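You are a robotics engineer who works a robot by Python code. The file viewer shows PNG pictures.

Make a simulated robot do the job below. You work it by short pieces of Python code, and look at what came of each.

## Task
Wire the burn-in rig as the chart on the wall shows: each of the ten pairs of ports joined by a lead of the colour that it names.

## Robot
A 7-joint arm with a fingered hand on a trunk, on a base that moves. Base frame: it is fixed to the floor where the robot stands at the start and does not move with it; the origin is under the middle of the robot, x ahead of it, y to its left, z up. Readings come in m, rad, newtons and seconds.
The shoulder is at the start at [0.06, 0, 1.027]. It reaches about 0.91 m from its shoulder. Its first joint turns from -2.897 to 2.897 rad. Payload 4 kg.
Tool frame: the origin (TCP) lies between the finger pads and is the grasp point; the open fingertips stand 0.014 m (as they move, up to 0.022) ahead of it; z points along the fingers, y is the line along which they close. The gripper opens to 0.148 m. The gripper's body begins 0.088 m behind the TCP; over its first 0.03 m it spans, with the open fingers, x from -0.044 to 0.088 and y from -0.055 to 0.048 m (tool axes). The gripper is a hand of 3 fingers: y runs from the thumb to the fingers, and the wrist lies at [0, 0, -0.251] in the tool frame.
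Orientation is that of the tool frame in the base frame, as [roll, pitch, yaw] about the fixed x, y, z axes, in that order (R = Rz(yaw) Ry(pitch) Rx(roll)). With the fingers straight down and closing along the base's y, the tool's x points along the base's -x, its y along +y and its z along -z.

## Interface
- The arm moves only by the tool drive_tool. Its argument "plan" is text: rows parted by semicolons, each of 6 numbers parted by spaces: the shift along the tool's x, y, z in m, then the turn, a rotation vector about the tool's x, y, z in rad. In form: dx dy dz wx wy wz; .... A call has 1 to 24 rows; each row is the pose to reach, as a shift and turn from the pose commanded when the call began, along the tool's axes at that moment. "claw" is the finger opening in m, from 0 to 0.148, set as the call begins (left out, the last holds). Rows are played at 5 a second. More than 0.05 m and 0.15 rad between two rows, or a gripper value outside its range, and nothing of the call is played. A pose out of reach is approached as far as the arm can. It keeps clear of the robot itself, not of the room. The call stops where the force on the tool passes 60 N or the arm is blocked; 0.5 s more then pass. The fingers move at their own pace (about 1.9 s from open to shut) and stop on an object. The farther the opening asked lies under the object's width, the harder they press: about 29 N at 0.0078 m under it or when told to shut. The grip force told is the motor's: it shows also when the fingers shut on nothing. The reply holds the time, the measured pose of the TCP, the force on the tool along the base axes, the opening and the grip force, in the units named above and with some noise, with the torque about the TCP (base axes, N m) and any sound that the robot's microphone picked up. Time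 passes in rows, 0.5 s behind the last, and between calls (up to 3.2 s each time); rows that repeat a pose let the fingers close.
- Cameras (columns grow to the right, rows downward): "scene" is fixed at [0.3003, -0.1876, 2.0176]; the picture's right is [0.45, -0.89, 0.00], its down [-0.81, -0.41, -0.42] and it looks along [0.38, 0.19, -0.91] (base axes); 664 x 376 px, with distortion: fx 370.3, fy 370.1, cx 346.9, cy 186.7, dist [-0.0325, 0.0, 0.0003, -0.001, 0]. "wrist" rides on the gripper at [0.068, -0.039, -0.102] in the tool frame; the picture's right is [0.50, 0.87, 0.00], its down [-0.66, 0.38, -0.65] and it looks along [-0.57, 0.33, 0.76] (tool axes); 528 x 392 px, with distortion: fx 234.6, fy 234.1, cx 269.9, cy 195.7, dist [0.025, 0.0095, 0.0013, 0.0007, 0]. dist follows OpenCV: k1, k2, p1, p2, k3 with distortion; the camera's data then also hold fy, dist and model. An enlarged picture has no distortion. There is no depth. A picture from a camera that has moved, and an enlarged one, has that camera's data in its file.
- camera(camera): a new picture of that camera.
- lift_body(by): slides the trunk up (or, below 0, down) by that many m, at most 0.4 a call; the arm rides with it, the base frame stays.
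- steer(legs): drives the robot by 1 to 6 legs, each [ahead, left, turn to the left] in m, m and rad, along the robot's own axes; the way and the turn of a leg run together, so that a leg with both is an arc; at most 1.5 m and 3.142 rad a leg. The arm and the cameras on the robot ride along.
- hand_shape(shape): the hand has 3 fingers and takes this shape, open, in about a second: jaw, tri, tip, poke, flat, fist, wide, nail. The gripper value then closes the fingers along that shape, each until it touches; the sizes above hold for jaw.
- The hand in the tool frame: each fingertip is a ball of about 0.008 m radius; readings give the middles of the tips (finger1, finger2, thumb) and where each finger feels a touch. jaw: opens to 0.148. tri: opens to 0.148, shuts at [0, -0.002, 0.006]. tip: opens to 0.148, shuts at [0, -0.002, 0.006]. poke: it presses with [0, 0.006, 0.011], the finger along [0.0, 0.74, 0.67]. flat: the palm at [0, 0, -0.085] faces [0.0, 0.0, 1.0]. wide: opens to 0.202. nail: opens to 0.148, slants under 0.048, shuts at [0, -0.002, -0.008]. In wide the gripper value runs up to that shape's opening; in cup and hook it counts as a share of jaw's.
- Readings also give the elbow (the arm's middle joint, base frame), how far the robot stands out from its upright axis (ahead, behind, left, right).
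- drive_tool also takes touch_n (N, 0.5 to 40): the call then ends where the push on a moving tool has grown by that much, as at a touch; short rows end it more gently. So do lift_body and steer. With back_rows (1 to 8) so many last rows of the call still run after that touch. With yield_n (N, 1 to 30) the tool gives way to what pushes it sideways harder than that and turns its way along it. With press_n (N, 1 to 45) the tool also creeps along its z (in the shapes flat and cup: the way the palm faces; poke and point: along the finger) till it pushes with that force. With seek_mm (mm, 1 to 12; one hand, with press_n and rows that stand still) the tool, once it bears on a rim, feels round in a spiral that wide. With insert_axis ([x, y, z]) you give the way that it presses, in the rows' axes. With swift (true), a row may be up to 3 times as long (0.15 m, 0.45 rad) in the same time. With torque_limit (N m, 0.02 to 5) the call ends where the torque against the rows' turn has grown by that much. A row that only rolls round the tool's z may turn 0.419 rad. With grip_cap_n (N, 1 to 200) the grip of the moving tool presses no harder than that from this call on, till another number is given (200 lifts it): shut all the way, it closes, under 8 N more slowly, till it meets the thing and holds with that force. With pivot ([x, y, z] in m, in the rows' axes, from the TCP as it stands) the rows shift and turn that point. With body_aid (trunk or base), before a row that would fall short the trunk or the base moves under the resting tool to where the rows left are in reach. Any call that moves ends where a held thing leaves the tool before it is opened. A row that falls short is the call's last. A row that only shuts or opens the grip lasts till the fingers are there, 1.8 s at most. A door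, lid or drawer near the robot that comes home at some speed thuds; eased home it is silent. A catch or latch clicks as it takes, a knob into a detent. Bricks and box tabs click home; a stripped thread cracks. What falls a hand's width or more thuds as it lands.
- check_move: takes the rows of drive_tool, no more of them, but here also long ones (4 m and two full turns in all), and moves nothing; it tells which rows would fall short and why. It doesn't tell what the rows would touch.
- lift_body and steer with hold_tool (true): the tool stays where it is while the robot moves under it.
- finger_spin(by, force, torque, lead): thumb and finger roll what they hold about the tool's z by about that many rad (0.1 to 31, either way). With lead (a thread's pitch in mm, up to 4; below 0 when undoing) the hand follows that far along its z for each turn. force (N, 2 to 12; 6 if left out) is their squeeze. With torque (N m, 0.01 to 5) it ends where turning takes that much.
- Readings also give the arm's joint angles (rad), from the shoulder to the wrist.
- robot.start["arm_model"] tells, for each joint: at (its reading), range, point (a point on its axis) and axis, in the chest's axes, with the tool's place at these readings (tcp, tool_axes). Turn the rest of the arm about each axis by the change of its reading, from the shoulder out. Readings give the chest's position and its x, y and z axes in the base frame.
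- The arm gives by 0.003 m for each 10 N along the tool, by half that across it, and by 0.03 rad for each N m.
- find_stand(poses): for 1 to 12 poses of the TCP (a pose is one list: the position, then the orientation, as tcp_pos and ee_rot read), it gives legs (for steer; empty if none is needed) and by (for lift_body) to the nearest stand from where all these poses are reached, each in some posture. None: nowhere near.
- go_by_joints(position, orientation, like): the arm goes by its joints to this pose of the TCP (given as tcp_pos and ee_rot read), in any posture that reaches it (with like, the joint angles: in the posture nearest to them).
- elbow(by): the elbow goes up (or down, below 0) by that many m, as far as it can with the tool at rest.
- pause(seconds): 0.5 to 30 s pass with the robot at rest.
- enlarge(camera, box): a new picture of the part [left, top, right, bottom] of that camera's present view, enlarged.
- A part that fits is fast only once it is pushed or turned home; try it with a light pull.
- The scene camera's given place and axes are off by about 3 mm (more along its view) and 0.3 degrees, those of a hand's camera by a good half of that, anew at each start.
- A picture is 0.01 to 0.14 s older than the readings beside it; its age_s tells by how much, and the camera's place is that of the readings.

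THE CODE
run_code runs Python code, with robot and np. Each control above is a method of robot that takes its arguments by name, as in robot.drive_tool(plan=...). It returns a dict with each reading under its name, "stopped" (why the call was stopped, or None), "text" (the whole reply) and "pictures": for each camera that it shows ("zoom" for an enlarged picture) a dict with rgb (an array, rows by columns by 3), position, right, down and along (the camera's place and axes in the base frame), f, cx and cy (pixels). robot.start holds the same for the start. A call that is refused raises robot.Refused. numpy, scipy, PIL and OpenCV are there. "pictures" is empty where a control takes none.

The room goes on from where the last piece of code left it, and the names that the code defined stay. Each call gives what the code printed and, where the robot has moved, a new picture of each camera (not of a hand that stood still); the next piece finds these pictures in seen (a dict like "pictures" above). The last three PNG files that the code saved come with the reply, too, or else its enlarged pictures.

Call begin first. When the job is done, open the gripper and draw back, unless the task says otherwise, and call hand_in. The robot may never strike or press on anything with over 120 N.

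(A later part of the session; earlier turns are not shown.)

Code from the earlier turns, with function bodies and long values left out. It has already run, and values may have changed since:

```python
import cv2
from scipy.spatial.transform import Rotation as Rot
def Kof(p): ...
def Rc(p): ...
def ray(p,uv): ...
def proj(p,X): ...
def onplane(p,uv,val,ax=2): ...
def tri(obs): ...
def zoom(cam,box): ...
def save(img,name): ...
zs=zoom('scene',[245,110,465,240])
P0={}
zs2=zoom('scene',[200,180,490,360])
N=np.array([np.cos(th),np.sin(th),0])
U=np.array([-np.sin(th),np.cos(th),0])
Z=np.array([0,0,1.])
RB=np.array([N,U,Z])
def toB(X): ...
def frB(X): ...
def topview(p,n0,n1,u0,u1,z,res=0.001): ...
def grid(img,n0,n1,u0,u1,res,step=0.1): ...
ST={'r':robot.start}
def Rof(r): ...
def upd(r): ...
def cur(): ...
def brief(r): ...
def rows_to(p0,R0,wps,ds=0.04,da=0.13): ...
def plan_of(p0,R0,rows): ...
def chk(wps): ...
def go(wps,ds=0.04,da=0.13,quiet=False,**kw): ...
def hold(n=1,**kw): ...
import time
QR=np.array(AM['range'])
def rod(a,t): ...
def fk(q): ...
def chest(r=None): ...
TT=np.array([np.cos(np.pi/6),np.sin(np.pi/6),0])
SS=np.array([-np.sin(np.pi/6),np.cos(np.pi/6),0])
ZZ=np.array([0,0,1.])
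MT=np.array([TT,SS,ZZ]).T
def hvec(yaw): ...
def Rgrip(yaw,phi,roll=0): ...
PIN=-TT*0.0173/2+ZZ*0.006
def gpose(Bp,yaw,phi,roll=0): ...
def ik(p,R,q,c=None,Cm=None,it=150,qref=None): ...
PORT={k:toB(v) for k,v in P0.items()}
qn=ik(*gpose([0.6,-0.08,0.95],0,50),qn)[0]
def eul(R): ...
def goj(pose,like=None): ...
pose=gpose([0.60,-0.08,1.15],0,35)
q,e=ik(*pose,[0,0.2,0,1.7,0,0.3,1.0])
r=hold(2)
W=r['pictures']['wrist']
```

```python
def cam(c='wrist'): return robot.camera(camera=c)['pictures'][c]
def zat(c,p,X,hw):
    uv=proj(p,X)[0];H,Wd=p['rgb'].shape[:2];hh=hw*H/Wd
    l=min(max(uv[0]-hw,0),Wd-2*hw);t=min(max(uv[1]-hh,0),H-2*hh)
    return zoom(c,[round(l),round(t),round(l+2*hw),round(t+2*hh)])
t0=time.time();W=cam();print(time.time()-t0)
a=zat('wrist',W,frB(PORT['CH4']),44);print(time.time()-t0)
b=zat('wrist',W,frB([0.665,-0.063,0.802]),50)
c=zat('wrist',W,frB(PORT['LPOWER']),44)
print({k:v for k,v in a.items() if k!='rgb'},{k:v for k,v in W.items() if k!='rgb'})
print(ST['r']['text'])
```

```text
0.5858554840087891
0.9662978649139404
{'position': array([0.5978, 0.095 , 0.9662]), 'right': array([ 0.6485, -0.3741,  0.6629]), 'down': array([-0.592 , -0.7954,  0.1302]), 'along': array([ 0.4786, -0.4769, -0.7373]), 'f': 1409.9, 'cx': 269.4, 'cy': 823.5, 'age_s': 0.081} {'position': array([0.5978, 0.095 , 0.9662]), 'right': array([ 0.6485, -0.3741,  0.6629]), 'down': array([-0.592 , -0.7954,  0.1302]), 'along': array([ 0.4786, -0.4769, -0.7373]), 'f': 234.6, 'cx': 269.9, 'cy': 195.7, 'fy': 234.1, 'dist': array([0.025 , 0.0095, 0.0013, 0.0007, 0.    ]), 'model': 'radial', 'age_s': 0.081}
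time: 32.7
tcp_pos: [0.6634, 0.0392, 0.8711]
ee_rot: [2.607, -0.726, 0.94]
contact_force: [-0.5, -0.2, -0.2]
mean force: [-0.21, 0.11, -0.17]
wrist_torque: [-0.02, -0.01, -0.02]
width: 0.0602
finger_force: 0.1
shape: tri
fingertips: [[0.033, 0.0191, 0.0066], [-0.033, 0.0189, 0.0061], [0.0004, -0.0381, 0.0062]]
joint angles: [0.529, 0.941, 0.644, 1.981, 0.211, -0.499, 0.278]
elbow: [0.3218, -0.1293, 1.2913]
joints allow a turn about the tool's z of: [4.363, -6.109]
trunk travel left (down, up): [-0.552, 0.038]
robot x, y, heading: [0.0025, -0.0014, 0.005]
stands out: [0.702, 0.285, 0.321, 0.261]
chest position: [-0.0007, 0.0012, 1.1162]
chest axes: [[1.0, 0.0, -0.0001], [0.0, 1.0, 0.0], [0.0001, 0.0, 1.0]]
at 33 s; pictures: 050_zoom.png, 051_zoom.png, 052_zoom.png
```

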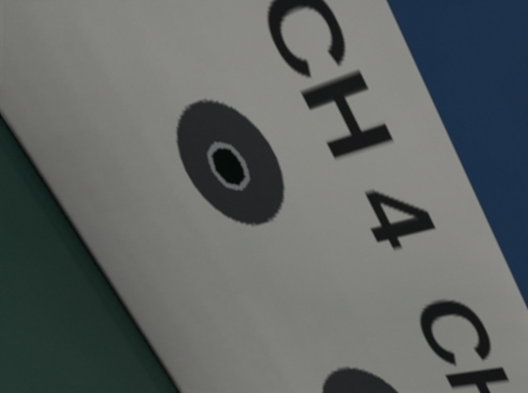

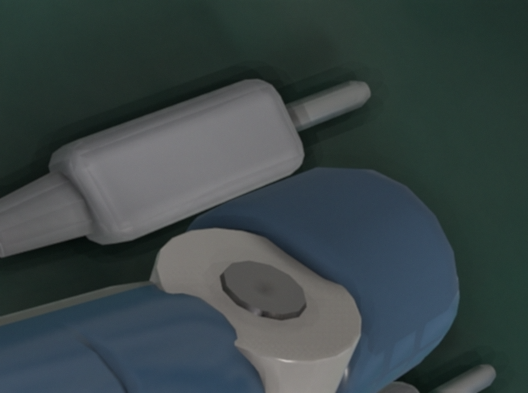

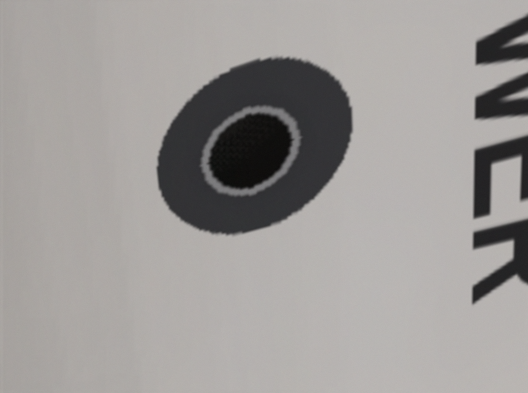

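```python
CAL=[]
def snap():
    r=upd(robot.pause(seconds=0.5));W=cam();CAL.append((W,r));return W
snap()
views=[([0.62,-0.10,0.90],10,45,0),([0.63,-0.22,0.89],15,50,0),([0.64,-0.30,0.88],0,50,0),([0.63,-0.36,0.90],10,50,0),([0.62,-0.27,0.95],25,60,10),([0.66,-0.18,0.97],0,50,0),([0.60,-0.16,0.97],30,40,20),
([0.66,-0.03,0.97],10,60,0),([0.64,-0.02,0.88],0,50,0),([0.63,0.06,0.88],10,45,0),([0.64,0.14,0.88],0,50,0),([0.64,0.20,0.89],10,45,0),([0.66,0.17,0.97],10,55,0),([0.66,0.08,0.97],0,50,0),([0.60,0.05,0.94],35,45,20),([0.58,0.0,0.95],-15,40,-10),([0.60,-0.05,0.93],20,20,0)]
for b,yaw,phi,roll in views:
    r=go(gpose(b,yaw,phi,roll),claw=0.10,quiet=True)
    pe=np.array(r['tcp_pos'])-gpose(b,yaw,phi,roll)[0]
    print(np.round(pe,4),np.round(r['joint angles'],2),r['stopped'])
    if r['stopped']:break
    snap()
def sheet(ims,nc,sc=1.0):
    ims=[cv2.resize(np.ascontiguousarray(i),None,fx=sc,fy=sc,interpolation=cv2.INTER_AREA) for i in ims]
    h=max(i.shape[0] for i in ims);w=max(i.shape[1] for i in ims)
    out=np.zeros((h*int(np.ceil(len(ims)/nc)),w*nc,3),np.uint8)
    for k,i in enumerate(ims): out[k//nc*h:k//nc*h+i.shape[0],k%nc*w:k%nc*w+i.shape[1]]=i
    return out
save(sheet([w['rgb'] for w,r in CAL],5,0.5),'sheet.png')
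```

```text
[-0.001  -0.0002 -0.0002] [ 0.67  0.79  0.72  2.05  0.11 -0.23  0.25] None
[-0.0008  0.0014  0.0013] [ 1.04  1.09  0.92  1.79 -0.19  0.04  0.08] None
[ 0.0004 -0.0029 -0.0008] [ 0.98  1.07  0.79  1.7  -0.08 -0.07  0.18] None
[-0.001   0.0022  0.0012] [ 1.13  1.2   0.96  1.46 -0.21  0.32  0.  ] None
[ 0.0015 -0.0006  0.0003] [ 1.26  1.32  1.2   1.52 -0.15  0.54 -0.13] None
[-0.0015  0.0006 -0.0014] [ 0.72  0.71  0.7   1.9   0.16 -0.14  0.32] None
[ 0.0013  0.0003 -0.0001] [0.96 0.98 0.96 1.53 0.02 0.79 0.09] None
[-0.0004 -0.0014  0.0005] [ 0.71  0.85  0.96  2.1   0.18 -0.5   0.16] None
[0.0008 0.0011 0.0021] [ 0.45  0.92  0.77  2.09  0.45 -0.66  0.15] None
[-0.0001 -0.0007 -0.0015] [ 0.29  0.87  0.74  2.06  0.6  -0.53  0.03] None
[ 0.0008 -0.0013 -0.0005] [ 0.03  0.95  0.76  1.98  0.78 -0.85  0.12] None
[0.     0.0004 0.0015] [-0.05  0.92  0.75  1.88  0.94 -0.65 -0.1 ] None
[-0.0006 -0.0004 -0.0021] [ 0.1   0.79  0.85  1.98  0.76 -0.68  0.01] None
[-0.0006 -0.0008 -0.0004] [ 0.19  0.69  0.79  1.99  0.98 -0.6  -0.07] None
[-0.0011  0.0025  0.0005] [ 0.66  0.87  0.89  1.9   0.51  0.31 -0.19] None
[-0.0003 -0.      0.0012] [-0.15  0.48  0.34  2.11  1.46 -0.56 -0.2 ] None
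[ 0.0012  0.0008 -0.0012] [ 0.57  0.8   0.92  1.76  2.32 -0.63 -1.96] None
at 65 s; pictures: scene, wrist, sheet.png
```

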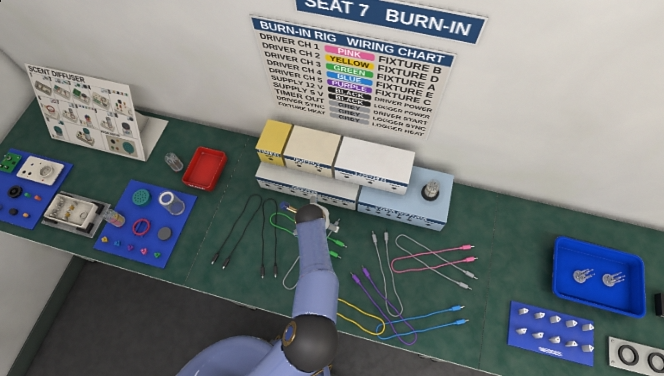

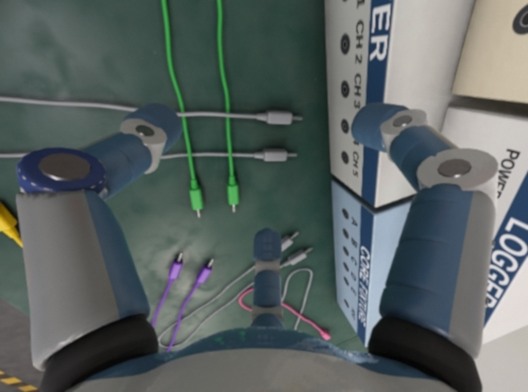

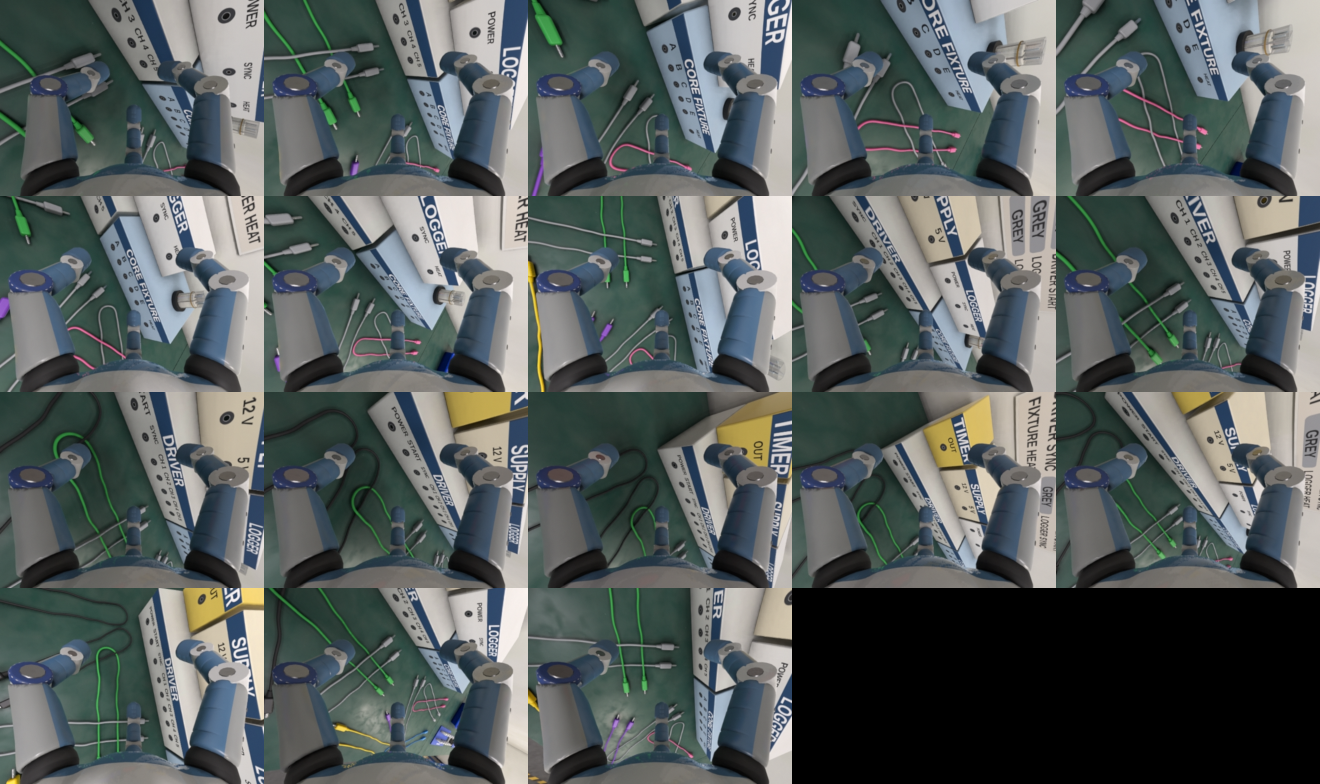

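```python
def projf(p,X):
    K,d=Kof(p);Xc=(X-p['position'])@Rc(p).T
    zc=np.maximum(Xc[...,2],1e-3)
    x=Xc[...,0]/zc;y=Xc[...,1]/zc;r2=x*x+y*y
    k=1+d[0]*r2+d[1]*r2*r2
    xd=x*k+2*d[2]*x*y+d[3]*(r2+2*x*x);yd=y*k+d[2]*(r2+2*y*y)+2*d[3]*x*y
    return np.stack([K[0,0]*xd+K[0,2],K[1,1]*yd+K[1,2]],-1)
def rect(p,O,ex,ey,hx,hy,res):
    xs=np.arange(-round(hx/res),round(hx/res)+1)*res;ys=np.arange(-round(hy/res),round(hy/res)+1)*res
    yy,xx=np.meshgrid(ys,xs,indexing='ij')
    q=projf(p,O+xx[...,None]*ex+yy[...,None]*ey).astype(np.float32)
    return cv2.remap(np.ascontiguousarray(p['rgb']),q[...,0],q[...,1],cv2.INTER_LINEAR),xx,yy,q
def find_port(p,Bp,search=0.009):
    O=frB(Bp);res=0.0002
    if ((O-p['position'])@p['along'])<0.03: return None
    im,xx,yy,q=rect(p,O,-U,-Z,search+0.010,search+0.010,res)
    H,Wd=p['rgb'].shape[:2]
    g=im.astype(np.float32).mean(2)
    n=int(round(0.010/res));ty,tx=np.mgrid[-n:n+1,-n:n+1]*res;rr=np.hypot(tx,ty)
    T=(rr>0.0072).astype(np.float32);M=((rr<0.0092)&(rr>0.0035)).astype(np.float32)
    Tm=(T-(T*M).sum()/M.sum())*M
    num=cv2.matchTemplate(g,Tm,cv2.TM_CCORR);s1=cv2.matchTemplate(g,M,cv2.TM_CCORR);s2=cv2.matchTemplate(g*g,M,cv2.TM_CCORR)
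    sc=num/np.sqrt(np.maximum(s2-s1*s1/M.sum(),M.sum()*4)*(Tm*Tm).sum())
    i,j=np.unravel_index(sc.argmax(),sc.shape);best=sc[i,j]
    cx,cy=xx[i+n,j+n],yy[i+n,j+n]
    for it in range(4):
        rr=np.hypot(xx-cx,yy-cy)
        lo=np.median(g[(rr>0.004)&(rr<0.006)]);hi=np.median(g[(rr>0.0083)&(rr<0.0095)])
        if hi-lo<10: return None
        w=np.clip((hi-0.2*(hi-lo)-g)/(0.6*(hi-lo)),0,1);w[rr<0.0055]=1;w[rr>0.009]=0
        cx,cy=(w*xx).sum()/w.sum(),(w*yy).sum()/w.sum()
    rad=np.sqrt(w.sum()/np.pi)*res
    X=O-U*cx-Z*cy;uv=projf(p,X)
    qq=q[rr<0.009]
    if qq[:,0].min()<0 or qq[:,1].min()<0 or qq[:,0].max()>Wd-1 or qq[:,1].max()>H-1: return None
    return dict(uv=uv,B=toB(X),score=float(best),rad=rad,im=im)
OBS=[]
for i,(W,r) in enumerate(CAL):
    out=[]
    for k,b in PORT.items():
        if np.linalg.norm(frB(b)-W['position'])>0.30: continue
        f=find_port(W,b)
        if f and f['score']>0.85:
            OBS.append((i,k,f['uv']));out.append('%s(%.2f,%.1f)'%(k,f['score'],f['rad']*1e3))
    print(i,' '.join(out))
from scipy.optimize import least_squares
keys=[k for k in PORT if sum(o[1]==k for o in OBS)>=2];print(set(PORT)-set(keys))
def adj(p,x):
    R=Rc(p);q=dict(p);q['position']=p['position']+R.T@x[:3];R2=Rot.from_rotvec(x[3:6]).as_matrix()@R
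    q['right'],q['down'],q['along']=R2;return q
def resid(x):
    out=[];cs=[adj(W,x[:6]) for W,r in CAL]
    for i,k,uv in OBS:
        if k in keys:
            j=keys.index(k);out+=list(projf(cs[i],frB(x[6+3*j:9+3*j]))-uv)
    return np.r_[out,x[:3]/0.003*0.3,x[3:6]/0.005*0.3]
x0=np.r_[np.zeros(6),np.concatenate([PORT[k] for k in keys])]
s=least_squares(resid,x0,loss='soft_l1',f_scale=0.5,x_scale=0.001)
print(s.x[:6],np.sqrt(np.mean(s.fun**2)))
for j,k in enumerate(keys): print(k,s.x[6+3*j:9+3*j],sum(o[1]==k for o in OBS))
```

```text
0 A(0.89,7.2) B(0.88,7.2) C(0.86,7.1) LSYNC(0.91,7.5) CH3(0.92,7.5) CH4(0.91,7.5) CH5(0.91,7.4) LPOWER(0.88,7.6)
1 A(0.89,7.2) CH3(0.91,7.4) CH4(0.91,7.4) CH5(0.90,7.3) LPOWER(0.90,7.6)
2 A(0.91,7.4) B(0.91,7.3) C(0.90,7.3) D(0.90,7.2) E(0.89,7.2) LSYNC(0.92,7.5)
3 C(0.91,7.5) D(0.91,7.4) E(0.90,7.4) FHEAT(0.89,7.2)
4 D(0.91,7.4) E(0.91,7.4) FHEAT(0.90,7.3)
5 A(0.90,7.2) B(0.89,7.2) C(0.89,7.2) D(0.89,7.2) LHEAT(0.91,7.3) LSYNC(0.92,7.3)
6 A(0.87,7.1) B(0.86,7.1) LHEAT(0.90,7.2) LSYNC(0.91,7.4) CH4(0.89,7.3) CH5(0.88,7.2)
7 LPOWER(0.91,7.5)
8 5V(0.92,7.4) DSYNC(0.90,7.3) CH1(0.89,7.2) CH3(0.88,7.1) CH4(0.87,7.1) LPOWER(0.91,7.3)
9 CH1(0.91,7.5) CH2(0.91,7.4) CH3(0.91,7.4) CH4(0.90,7.3) CH5(0.89,7.2)
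10 12V(0.91,7.5) START(0.92,7.4) DSYNC(0.91,7.4) CH1(0.91,7.3) CH2(0.90,7.2) CH3(0.89,7.2) CH4(0.88,7.1)
11 DPOWER(0.92,7.4) START(0.91,7.3) DSYNC(0.90,7.3) CH1(0.88,7.2) CH2(0.87,7.1)
12 DPOWER(0.90,7.3) START(0.89,7.2) DSYNC(0.88,7.2)
13 12V(0.90,7.2) OUT(0.91,7.4) DPOWER(0.88,7.1) START(0.87,7.0)
14 5V(0.90,7.2) 12V(0.92,7.3) DPOWER(0.89,7.2) START(0.88,7.1) DSYNC(0.86,7.1)
15 OUT(0.85,7.5) DSYNC(0.89,7.2) CH1(0.89,7.2) CH2(0.88,7.1)
16 CH2(0.90,7.3) CH3(0.89,7.2)
17 CH2(0.88,7.4)
set()
[ 0.0021  0.0043 -0.0023 -0.0009 -0.0022  0.0002] 0.3760414068007517
A [ 0.7174 -0.194   0.8348] 5
B [ 0.7169 -0.23    0.8352] 4
C [ 0.7169 -0.2658  0.835 ] 4
D [ 0.7174 -0.3025  0.8345] 4
E [ 0.7172 -0.3389  0.8347] 3
FHEAT [ 0.7166 -0.404   0.8351] 2
LHEAT [ 0.7763 -0.2634  0.9257] 2
LSYNC [ 0.7774 -0.1833  0.9255] 4
5V [ 0.7771 -0.0081  0.9257] 2
12V [0.7787 0.061  0.9251] 3
OUT [0.7798 0.1625 0.9245] 2
DPOWER [0.7189 0.1718 0.8345] 4
START [0.7188 0.1247 0.8346] 5
DSYNC [0.7177 0.0779 0.8357] 6
CH1 [0.7175 0.0321 0.8355] 5
CH2 [ 0.7176 -0.0039  0.8353] 6
CH3 [ 0.7167 -0.0393  0.8362] 6
CH4 [ 0.7176 -0.0758  0.8349] 6
CH5 [ 0.7178 -0.112   0.8344] 4
LPOWER [ 0.7771 -0.1026  0.9254] 4
at 65 s; pictures: none, as the robot has not moved
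```

```python
HE=s.x[:6].copy()
for j,k in enumerate(keys): PORT[k]=s.x[6+3*j:9+3*j].copy()
CORR={'wrist':HE,'scene':np.zeros(6)}
def cam(c='wrist'): return adj(robot.camera(camera=c)['pictures'][c],CORR[c])
def zoom(c,box): return adj(robot.enlarge(camera=c,box=[int(b) for b in box])['pictures']['zoom'],CORR[c])
def lookat(Bt,dirB,dist):
    # wrist cam looks at Bt
    pass
r=go(gpose([0.55,-0.13,0.95],0,30),claw=0.10)
r=upd(robot.elbow(by=0.1));print(r['joint angles'],r['elbow'])
PV=[]
for b,yaw,phi,roll in [([0.58,-0.125,0.85],0,50,0),([0.60,-0.11,0.87],0,20,-25),([0.60,-0.13,0.85],-40,30,0)]:
    r=go(gpose(b,yaw,phi,roll));upd(robot.pause(seconds=0.5))
    W=cam();PV.append((W,zat('wrist',W,frB([0.585,-0.132,0.806]),55)))
save(sheet([z['rgb'] for w,z in PV]+[w['rgb'] for w,z in PV],3),'sheet.png')
```

```text
t=66 B [ 0.5532 -0.1288  0.9598] F [-0.7  1.1  0.8] w 0.0989 ff 0.0 stop: None
[0.614, 0.468, 0.609, 2.101, 2.553, -0.168, -1.871] [0.2185, -0.0865, 1.4055]
t=68 B [ 0.5805 -0.1277  0.862 ] F [ 0.3  0.9 -0.3] w 0.0989 ff 0.1 stop: None
t=70 B [ 0.6058 -0.105   0.8772] F [0.3 0.1 0.1] w 0.0989 ff 0.0 stop: None
t=73 B [ 0.6031 -0.1337  0.8589] F [-0.3  0.3  0.3] w 0.0989 ff 0.0 stop: None
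at 73 s; pictures: scene, wrist, sheet.png
```

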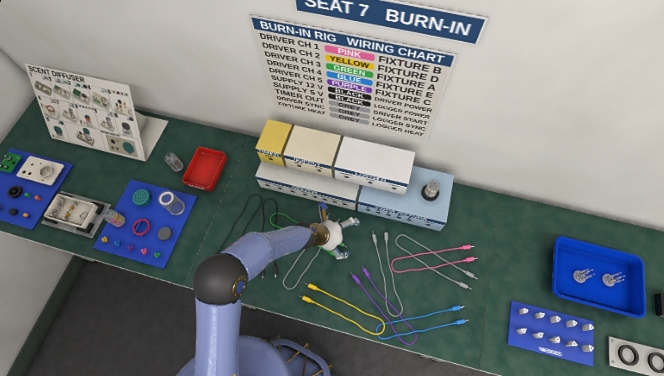

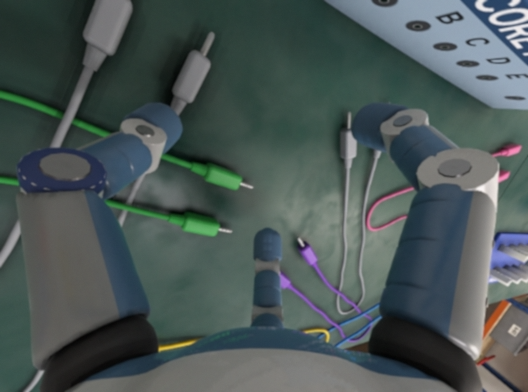

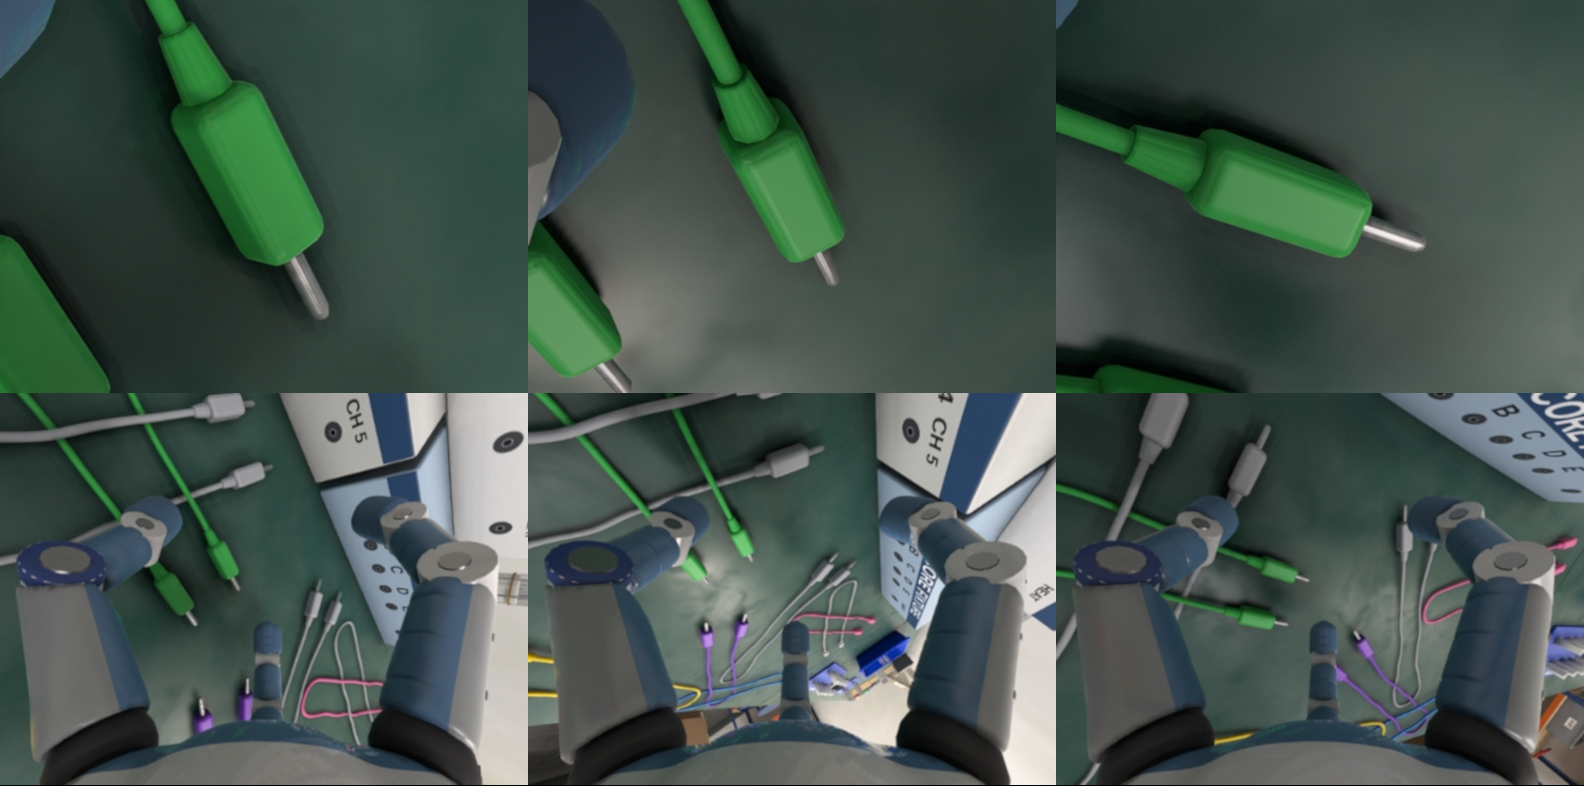

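```python
zz=[z for w,z in PV]
tip,e1=tri(list(zip(zz,[(324,318),(306,283),(368,246)])));tail,e2=tri(list(zip(zz,[(175,30),(205,77),(74,143)])))
print(toB(tip),e1,toB(tail),e2,np.linalg.norm(tip-tail))
# plug frame: origin body centre, x toward pin, z up
def sph(n=60):
    i=np.arange(n)+0.5;ph=np.arccos(1-2*i/n);t=np.pi*(1+5**0.5)*i
    return np.stack([np.cos(t)*np.sin(ph),np.sin(t)*np.sin(ph),np.cos(ph)],1)
SP=sph(80);ANG=np.linspace(0,2*np.pi,24,endpoint=False)
def ring(x,r): return np.stack([np.full(24,x),r*np.cos(ANG),r*np.sin(ANG)],1)
def parts(D):
    L,Wd,H,fr,pl,pr,bl,b0,b1=D
    body=np.concatenate([np.array([sx*(L/2-fr),sy*(Wd/2-fr),sz*(H/2-fr)])+fr*SP for sx in(-1,1) for sy in(-1,1) for sz in(-1,1)])
    pin=np.concatenate([ring(L/2,pr),np.array([L/2+pl-pr,0,0])+pr*SP])
    boot=np.concatenate([ring(-L/2,b0),ring(-L/2-bl,b1)])
    return body,pin,boot
def hulls(p,c,R,D):
    out=[]
    for P in parts(D):
        q=projf(p,c+P@R.T);out.append(q[cv2.convexHull(q.astype(np.float32),returnPoints=False)[:,0]])
    return out
def drawplug(img,p,c,R,D,col=(255,0,0)):
    img=np.ascontiguousarray(img).copy()
    for h in hulls(p,c,R,D): cv2.polylines(img,[np.round(h*16).astype(np.int32)],True,col,1,cv2.LINE_AA,4)
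    return img
def sdf_hull(h,pts):
    e=np.roll(h,-1,0)-h;l2=(e*e).sum(1)+1e-12
    d=pts[:,None]-h[None];t=np.clip((d*e).sum(2)/l2,0,1);dist=np.linalg.norm(d-t[...,None]*e,axis=2).min(1)
    cr=e[:,0]*d[...,1]-e[:,1]*d[...,0];ins=(cr>=0).all(1)|(cr<=0).all(1)
    return np.where(ins,-dist,dist)
def Rplug(yaw,pitch=0,roll=0):
    return RB.T@Rot.from_euler('ZYX',[yaw,-pitch,roll],degrees=True).as_matrix()
cons=[]
ax=(tip-tail)/np.linalg.norm(tip-tail)
for z in zz:
    im=z['rgb'].astype(float);m=((im[...,1]>1.45*im[...,0])&(im[...,1]>1.45*im[...,2])&(im[...,1]>45)).astype(np.uint8)
    n,lab=cv2.connectedComponents(m);uv=projf(z,(tip+tail)/2).astype(int);m=(lab==lab[uv[1],uv[0]]).astype(np.uint8)
    c=max(cv2.findContours(m,cv2.RETR_EXTERNAL,cv2.CHAIN_APPROX_NONE)[0],key=len)[:,0].astype(float)
    a,b=projf(z,tail),projf(z,tip);t=(c-a)@(b-a)/((b-a)@(b-a));cons.append(c[t>0.03][::3])
yaw0=np.degrees(np.arctan2(ax@U,ax@N))
def res2(x):
    c=frB(x[:3]);R=Rplug(x[3]*1000);D=[x[4],x[5],x[6],x[7],0.014,0.00175,x[8],x[9],x[10]];out=[]
    for k,(z,cn) in enumerate(zip(zz,cons)):
        h=hulls(z,c,R,D);off=x[11+2*k:13+2*k]*1000
        out+=list(np.minimum(sdf_hull(h[0],cn+off),sdf_hull(h[2],cn+off))+0.5)+list(off*0.5)
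    out.append((np.dot(c-tail,R[:,0])-x[4]/2-x[8])*5000)
    return np.array(out)
x0=np.r_[toB((tip+tail)/2),yaw0/1000,0.027,0.014,0.012,0.002,0.012,0.004,0.003,np.zeros(6)]
s2=least_squares(res2,x0,loss='soft_l1',x_scale=0.001,diff_step=None);print(s2.x*1000,np.sqrt(np.mean(s2.fun**2)))
x=s2.x;c=frB(x[:3]);R=Rplug(x[3]*1000);print('pin len',np.dot(tip-c,R[:,0])-x[4]/2)
DJ=[x[4],x[5],x[6],x[7],np.dot(tip-c,R[:,0])-x[4]/2,0.00175,x[8],x[9],x[10]]
save(sheet([drawplug(z['rgb'],z,c,R,DJ) for z in zz],3),'sheet.png')
```

```text
[ 0.5791 -0.1529  0.8074] [0.0009305108180008253, 0.0011759483481449209, 0.0011806207391720977] [ 0.5904 -0.1028  0.8094] [0.0010123942239311926, 0.001236272866817447, 0.0012522112843127472] 0.051394217516801316
[ 584.0344 -122.8866  817.9056 -102.8946   26.3497   11.5831   10.8934    2.9776    8.2485    3.8352    2.8608   16.1468  -13.8482   -1.1948
   29.2158    4.2047   24.4862] 2.3556444625430117
pin len 0.017184675468982228
at 73 s; pictures: sheet.png
```

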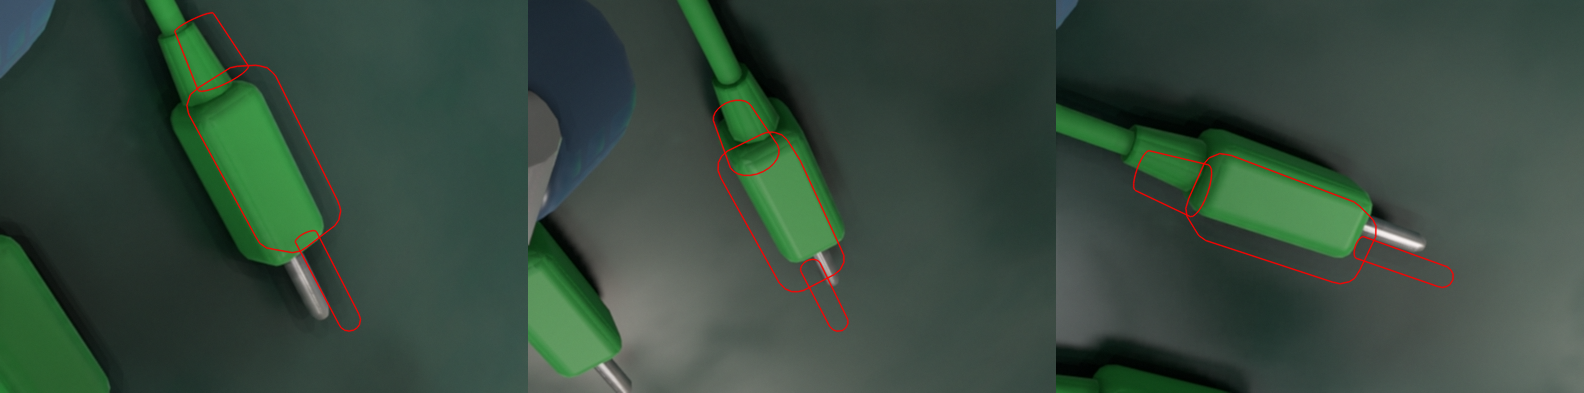

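```python
def res2(x):
    c=frB([0.584,-0.126,0.807]);R=Rplug(x[3]*1000);D=[x[4],x[5],x[6],x[7],x[0],0.00175,x[8],x[9],x[10]];out=[]
    for k,(z,cn,tp,tl) in enumerate(zip(zz,cons,[(324,318),(306,283),(368,246)],[(175,30),(205,77),(74,143)])):
        ck=c+frB([x[11+2*k],x[12+2*k],0])
        h=hulls(z,ck,R,D)
        out+=list(np.minimum(sdf_hull(h[0],cn),sdf_hull(h[2],cn))+0.5)
        out+=list(3*(projf(z,ck+R[:,0]*(x[4]/2+x[0]))-tp))+list(3*(projf(z,ck-R[:,0]*(x[4]/2+x[8]))-tl))
    return np.array(out)
x0=np.r_[0.014,0,0,yaw0/1000,0.027,0.014,0.012,0.002,0.012,0.004,0.003,np.zeros(6)]
s2=least_squares(res2,x0,x_scale=0.001);s2=least_squares(res2,s2.x,x_scale=0.001,loss='soft_l1');print(s2.x*1000,np.sqrt(np.mean(s2.fun**2)))
x=s2.x;R=Rplug(x[3]*1000)
DJ=[x[4],x[5],x[6],x[7],x[0],0.00175,x[8],x[9],x[10]]
save(sheet([drawplug(z['rgb'],z,frB([0.584+x[11+2*k],-0.126+x[12+2*k],0.807]),R,DJ) for k,z in enumerate(zz)],3),'sheet.png')
```

```text
[   13.3474 11236.8678 23401.545   -102.6116    27.8794    12.3204    11.2248     2.9979     9.6766     4.1246     2.7997     1.0649    -1.3195
     1.7266    -2.034      0.4053     0.7912] 2.5428323846845853
at 73 s; pictures: sheet.png
```

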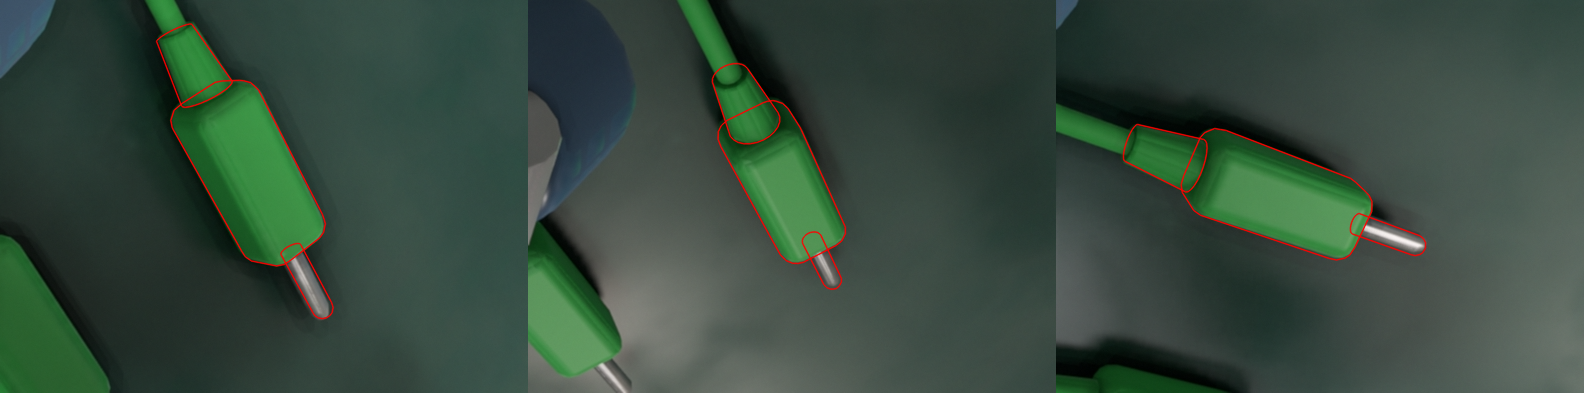

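```python
DJ=[0.028,0.0123,0.0113,0.003,0.0138,0.0017,0.0098,0.0041,0.0028]
so=[]
for k,b in PORT.items():
    f=find_port(zs,b,0.012)
    if f: so.append((k,f['uv'],f['score']))
print([(k,round(sc,2)) for k,uv,sc in so])
so=[o for o in so if o[2]>0.7]
def rs(x):
    p=adj(zs,x);return np.r_[np.concatenate([projf(p,frB(PORT[k]))-uv for k,uv,sc in so]),x[:3]/0.003*0.5,x[3:]/0.005*0.5]
s3=least_squares(rs,np.zeros(6),x_scale=0.001,loss='soft_l1');print(s3.x,np.sqrt(np.mean(s3.fun**2)))
CORR['scene']=s3.x
from scipy.optimize import minimize
from scipy.ndimage import map_coordinates
def silh(p,c,R,D,step=None,n=110):
    hs=hulls(p,c,R,D);P=[];Nn=[];ID=[]
    for k,h in enumerate(hs):
        e=np.roll(h,-1,0)-h;l=np.linalg.norm(e,axis=1);cum=np.r_[0,np.cumsum(l)]
        m=[n,n//2,n//2][k];s=(np.arange(m)+0.5)/m*cum[-1];i=np.searchsorted(cum,s)-1
        pts=h[i]+e[i]*((s-cum[i])/l[i])[:,None];nn=np.stack([e[i,1],-e[i,0]],1)/l[i,None]
        if ((pts-h.mean(0))*nn).sum()<0: nn=-nn
        keep=np.ones(m,bool)
        for j,h2 in enumerate(hs):
            if j!=k: keep&=sdf_hull(h2,pts)>0.5
        if k==2:
            a=projf(p,c-R[:,0]*(D[0]/2+D[6]));b=projf(p,c);d=(a-b)/np.linalg.norm(a-b);keep&=(nn@d<0.6)
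        P.append(pts[keep]);Nn.append(nn[keep]);ID.append(np.full(keep.sum(),k))
    return np.concatenate(P),np.concatenate(Nn),np.concatenate(ID)
def feat(img):
    f=np.log(img.astype(np.float32)+12);m=f.mean(2,keepdims=True)
    return np.concatenate([m,(f-m)*2.5],2)
def samp(F,pts):
    return cv2.remap(F,pts[None,:,0].astype(np.float32),pts[None,:,1].astype(np.float32),cv2.INTER_LINEAR,borderMode=cv2.BORDER_REPLICATE)[0]
def escore(F,P,Nn,d,w=None):
    df=np.linalg.norm(samp(F,P-Nn*d)-samp(F,P+Nn*d),axis=1);v=np.tanh(df/0.6)
    return v.mean() if w is None else (v*w).sum()/len(v)
ZB=0.8005
def fit_table(p,n,u,yaw,D,rng=0.008,yr=12,z=None):
    z=ZB+D[2]/2 if z is None else z
    F=feat(p['rgb']);c0=frB([n,u,z]);mmpx=p['f']/((c0-p['position'])@p['along'])*0.001
    Fb=cv2.GaussianBlur(F,(0,0),max(0.5*mmpx,0.7));best=(-1,)
    for y in yaw+np.arange(-yr,yr+1,4):
        P,Nn,ID=silh(p,c0,Rplug(y),D);uv0=projf(p,c0)
        for dn in np.arange(-rng,rng+1e-6,0.001):
            for du in np.arange(-rng,rng+1e-6,0.001):
                sc=escore(Fb,P+projf(p,c0+N*dn+U*du)-uv0,Nn,1.0*mmpx)
                if sc>best[0]:best=(sc,n+dn,u+du,y)
    x=np.array([best[1]*1e3,best[2]*1e3,best[3]/3])
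    for sg,d in [(0.4,0.7),(0.15,0.35)]:
        Fb=cv2.GaussianBlur(F,(0,0),max(sg*mmpx,0.6))
        def f(x):
            P,Nn,ID=silh(p,frB([x[0]/1e3,x[1]/1e3,z]),Rplug(x[2]*3),D);return -escore(Fb,P,Nn,max(d*mmpx,1.0))
        o=minimize(f,x,method='Nelder-Mead',options=dict(initial_simplex=np.vstack([x,x+np.eye(3)*0.6]),xatol=0.02,fatol=1e-4));x=o.x
    return np.array([x[0]/1e3,x[1]/1e3,z]),x[2]*3,-o.fun
for z in zz:
    print(fit_table(z,0.584,-0.126,-100,DJ))
zc=adj(zs2,CORR['scene'])
PL={'gr1':(0.591,-0.133,-102),'gr2':(0.551,-0.124,-102),'g1a':(0.663,-0.063,-17),'g1b':(0.651,-0.102,-17),'g2a':(0.641,-0.242,25),'g2b':(0.656,-0.280,12),
'g3a':(0.597,-0.574,-107),'g3b':(0.556,-0.560,-101),'pk1':(0.686,-0.552,-67),'pk2':(0.648,-0.568,-67),'bl1':(0.479,-0.545,-65),'bl2':(0.441,-0.564,-65),
'pu1':(0.521,-0.241,45),'pu2':(0.492,-0.214,55),'ye1':(0.431,-0.085,82),'ye2':(0.389,-0.078,82),'k1a':(0.440,0.256,175),'k1b':(0.434,0.214,172),'k2a':(0.437,0.087,-163),'k2b':(0.450,0.047,-163)}
img=zc['rgb']
for k,(n,u,y) in PL.items():
    c,yy,sc=fit_table(zc,n-0.004,u+0.003,y,DJ,0.006,8);PL[k]=(c[0],c[1],yy);print(k,c,round(yy,1),round(sc,2))
    img=drawplug(img,zc,frB(c),Rplug(yy),DJ)
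save(cv2.resize(img,None,fx=2,fy=2,interpolation=cv2.INTER_CUBIC),'fit.png')
```

```text
[('A', 0.89), ('B', 0.89), ('C', 0.88), ('D', 0.88), ('E', 0.89), ('FHEAT', 0.88), ('LHEAT', 0.9), ('LSYNC', 0.9), ('5V', 0.9), ('12V', 0.9), ('OUT', 0.89), ('DPOWER', 0.88), ('START', 0.88), ('DSYNC', 0.88), ('CH1', 0.88), ('CH2', 0.88), ('CH3', 0.88), ('CH4', 0.88), ('CH5', 0.88), ('LPOWER', 0.89)]
[-0.0019 -0.0004 -0.0044  0.0017  0.0034  0.0014] 0.34898713546929827
(array([ 0.5853, -0.1275,  0.8062]), np.float64(-103.50899488228956), np.float64(0.8913134336471558))
(array([ 0.5858, -0.1283,  0.8062]), np.float64(-102.20281146666457), np.float64(0.8083888292312622))
(array([ 0.5844, -0.1253,  0.8062]), np.float64(-101.7684734832207), np.float64(0.8388071656227112))
gr1 [ 0.5868 -0.1276  0.8062] -103.1 0.85
gr2 [ 0.546  -0.118   0.8062] -102.0 0.85
g1a [ 0.6577 -0.0567  0.8062] -17.3 0.86
g1b [ 0.6454 -0.0969  0.8062] -17.5 0.87
g2a [ 0.6333 -0.2381  0.8062] 26.8 0.87
g2b [ 0.6505 -0.2751  0.8062] 14.9 0.88
g3a [ 0.5923 -0.5673  0.8062] -107.0 0.9
g3b [ 0.5516 -0.5527  0.8062] -101.1 0.87
pk1 [ 0.6809 -0.5462  0.8062] -69.0 0.93
pk2 [ 0.642  -0.5623  0.8062] -65.3 0.94
bl1 [ 0.4747 -0.5385  0.8062] -65.0 0.91
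bl2 [ 0.4373 -0.5578  0.8062] -64.7 0.9
pu1 [ 0.5138 -0.2373  0.8062] 45.2 0.88
pu2 [ 0.4856 -0.2102  0.8062] 53.2 0.9
ye1 [ 0.425  -0.0816  0.8062] 81.4 0.92
ye2 [ 0.3833 -0.0754  0.8062] 82.1 0.92
k1a [0.4372 0.2598 0.8062] 171.7 0.63
k1b [0.4309 0.2184 0.8062] 172.0 0.6
k2a [0.4346 0.0926 0.8062] -161.3 0.58
k2b [0.4486 0.0531 0.8062] -160.9 0.61
at 73 s; pictures: fit.png
```

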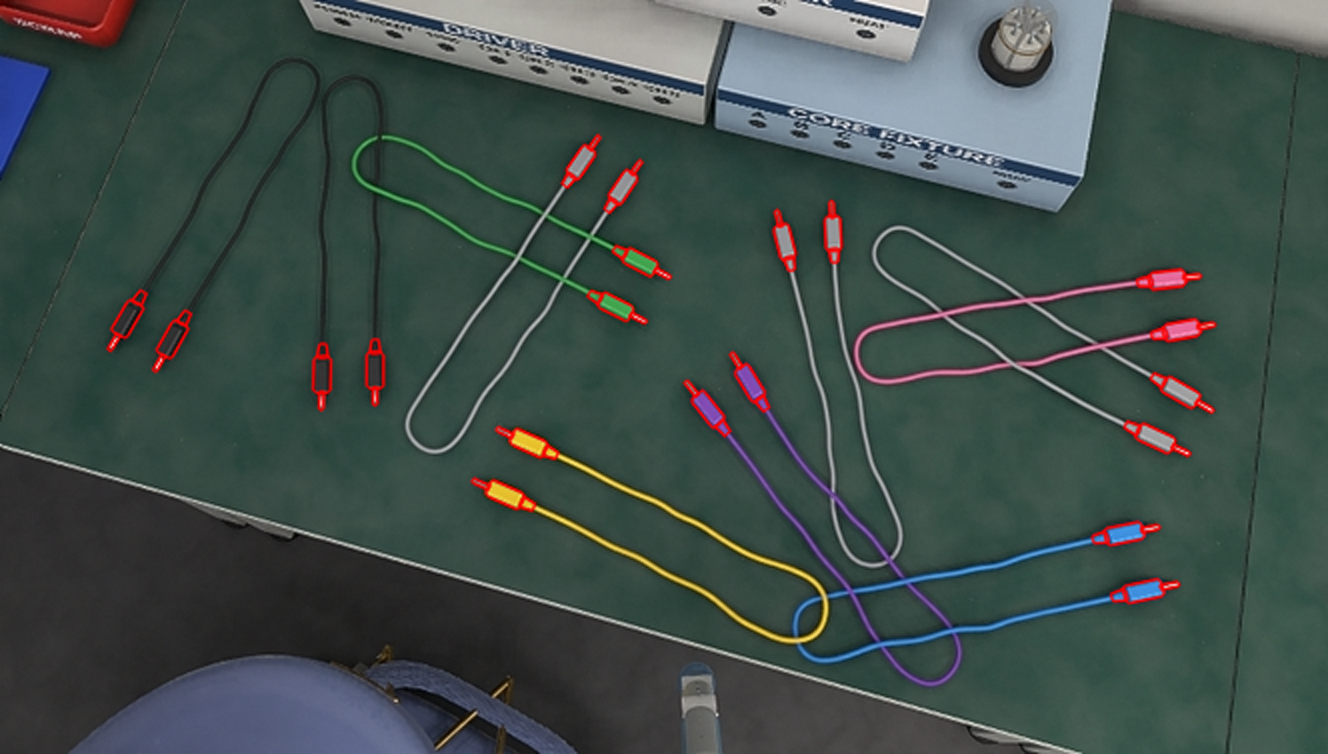

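```python
print(ST['r']['joint angles'])
r=go(gpose([0.60,-0.08,0.98],-17,45),claw=0.03)
PHI=58
BACK=0.007
def grasp_pt(c,yaw,back=None):
    return np.array(c)-toB(hvec(yaw))*(BACK if back is None else back)
n,u,y=PL['g1a'];g=grasp_pt([n,u,0.8085],y)
pose=gpose(g+[0,0,0.12],y,PHI)
q,e=ik(*pose,[0,0.5,0,1.9,0,-0.5,1.0]);print(q,e)
r=goj(pose,q)
r=go(gpose(g+[0,0,0.025],y,PHI));r=upd(robot.pause(seconds=0.5));print(r['joint angles'],r['fingertips'])
W=cam();zp=zat('wrist',W,frB([n,u,0.806]),70)
c,yy,sc=fit_table(zp,n,u,y,DJ,0.005,4);print(c,yy,sc)
save(drawplug(zp['rgb'],zp,frB(c),Rplug(yy),DJ),'fit.png')
```

```text
[-0.377, 0.785, -0.323, 1.855, 2.471, -0.154, -0.771]
t=74 B [ 0.6009 -0.0792  0.9904] F [ 0.5 -0.5  0. ] w 0.0377 ff 0.1 stop: None
[-0.2764  0.663  -0.0128  2.1046  0.4918 -0.667   0.851 ] 5.1380844324880505e-06
t=77 B [ 0.6526 -0.0536  0.9396] F [ 0.2 -0.  -0.9] w 0.0304 ff 0.1 stop: None
[-0.262  0.663  0.003  2.098  0.497 -0.665  0.838]
t=78 B [ 0.6488 -0.057   0.8428] F [0.1 0.1 0.1] w 0.0304 ff 0.0 stop: None
[-0.236, 0.937, 0.033, 2.019, 0.417, -0.852, 0.925] [[0.0192, 0.0106, 0.006], [-0.0194, 0.0108, 0.0064], [-0.0007, -0.0228, 0.0056]]
[ 0.6557 -0.0557  0.8062] -17.064179734881183 0.5096905827522278
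at 79 s; pictures: scene, wrist, fit.png
```

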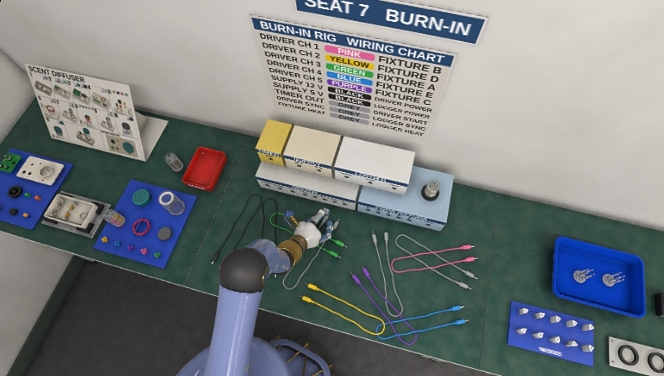

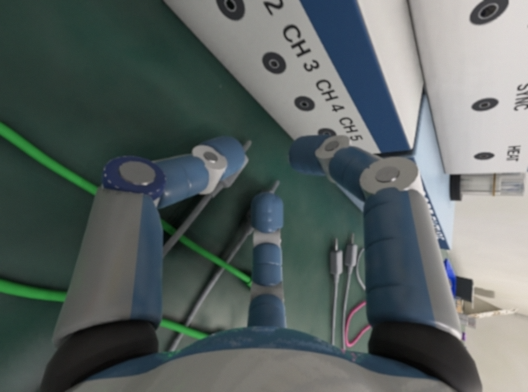

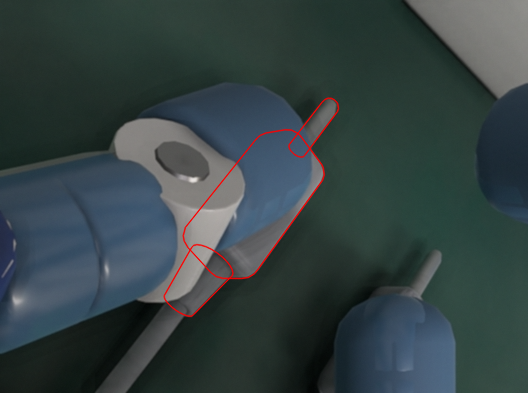

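```python
CAMT=np.array([0.068,-0.039,-0.102])
def lookpose(g,y,phi,d=0.028):
    p,R=gpose(g,y,phi);v=R@(CAMT-PIN);v/=np.linalg.norm(v)
    return p+v*d-hvec(y)*(-0.008),R
r=go(lookpose(g,y,PHI));r=upd(robot.pause(seconds=0.5))
W=cam();zp=zat('wrist',W,frB([n,u,0.806]),70)
c,yy,sc=fit_table(zp,n,u,y,DJ,0.005,4);print(c,yy,sc)
save(drawplug(zp['rgb'],zp,frB(c),Rplug(yy),DJ),'fit.png')
g=grasp_pt([c[0],c[1],0.8085],yy)
r=go(gpose(g+[0,0,0.015],yy,PHI),claw=0.026)
r=go(gpose(g+[0,0,-0.004],yy,PHI),ds=0.002,touch_n=2.0);print(r['text'])
def pinchB(r=None):
    r=r or ST['r'];return toB(np.array(r['tcp_pos'])+Rof(r)@PIN)
def tipsB(r=None):
    r=r or ST['r'];return toB(np.array(r['tcp_pos'])+np.array(r['fingertips'])@Rof(r).T)
print(g,pinchB(),tipsB())
W=cam();zp=zat('wrist',W,frB(c),70);save(drawplug(zp['rgb'],zp,frB(c),Rplug(yy),DJ),'fit2.png')
```

```text
t=79 B [ 0.6501 -0.0395  0.8399] F [-0.  -0.5  0.4] w 0.0304 ff 0.1 stop: None
[ 0.656  -0.0553  0.8062] -16.995093255867623 0.7921960353851318
t=80 B [ 0.6479 -0.0525  0.8339] F [ 0.2  0.2 -0.5] w 0.0256 ff 0.0 stop: None
t=83 B [ 0.6491 -0.052   0.8214] F [0.9 0.7 0.9] w 0.0259 ff 0.1 stop: stopped in row 9: the force on the tool changed by as much as was asked; the commanded pose now lies on the row's line, as far along as the tool got
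time: 82.8
tcp_pos: [0.6456, 0.0852, 0.8214]
ee_rot: [2.471, -0.83, 0.739]
contact_force: [0.7, 0.9, 0.9]
wrist_torque: [0.06, -0.02, 0.0]
width: 0.0259
finger_force: 0.1
shape: tri
fingertips: [[0.0181, 0.0099, 0.0057], [-0.0175, 0.0094, 0.0057], [-0.0006, -0.0203, 0.0053]]
touch: [-, -, [-0.0052, -0.0211, 0.015]]
joint angles: [-0.227, 1.002, 0.044, 1.993, 0.389, -0.89, 0.949]
elbow: [0.3548, 0.0696, 1.2686]
joints allow a turn about the tool's z of: [3.665, -6.283]
trunk travel left (down, up): [-0.552, 0.038]
robot x, y, heading: [0.0025, -0.0014, 0.005]
stands out: [0.671, 0.285, 0.321, 0.261]
chest position: [0.001, 0.0007, 1.117]
chest axes: [[1.0, 0.0, 0.0], [0.0, 1.0, -0.0001], [0.0, 0.0001, 1.0]]
stopped in row 9: the force on the tool changed by as much as was asked; the commanded pose now lies on the row's line, as far along as the tool got
[ 0.6493 -0.0532  0.8085] [ 0.6496 -0.0521  0.8109] [[ 0.6643 -0.0563  0.8359]
 [ 0.6435 -0.0679  0.8094]
 [ 0.6531 -0.0351  0.8096]]
at 83 s; pictures: scene, wrist, fit.png, fit2.png
```

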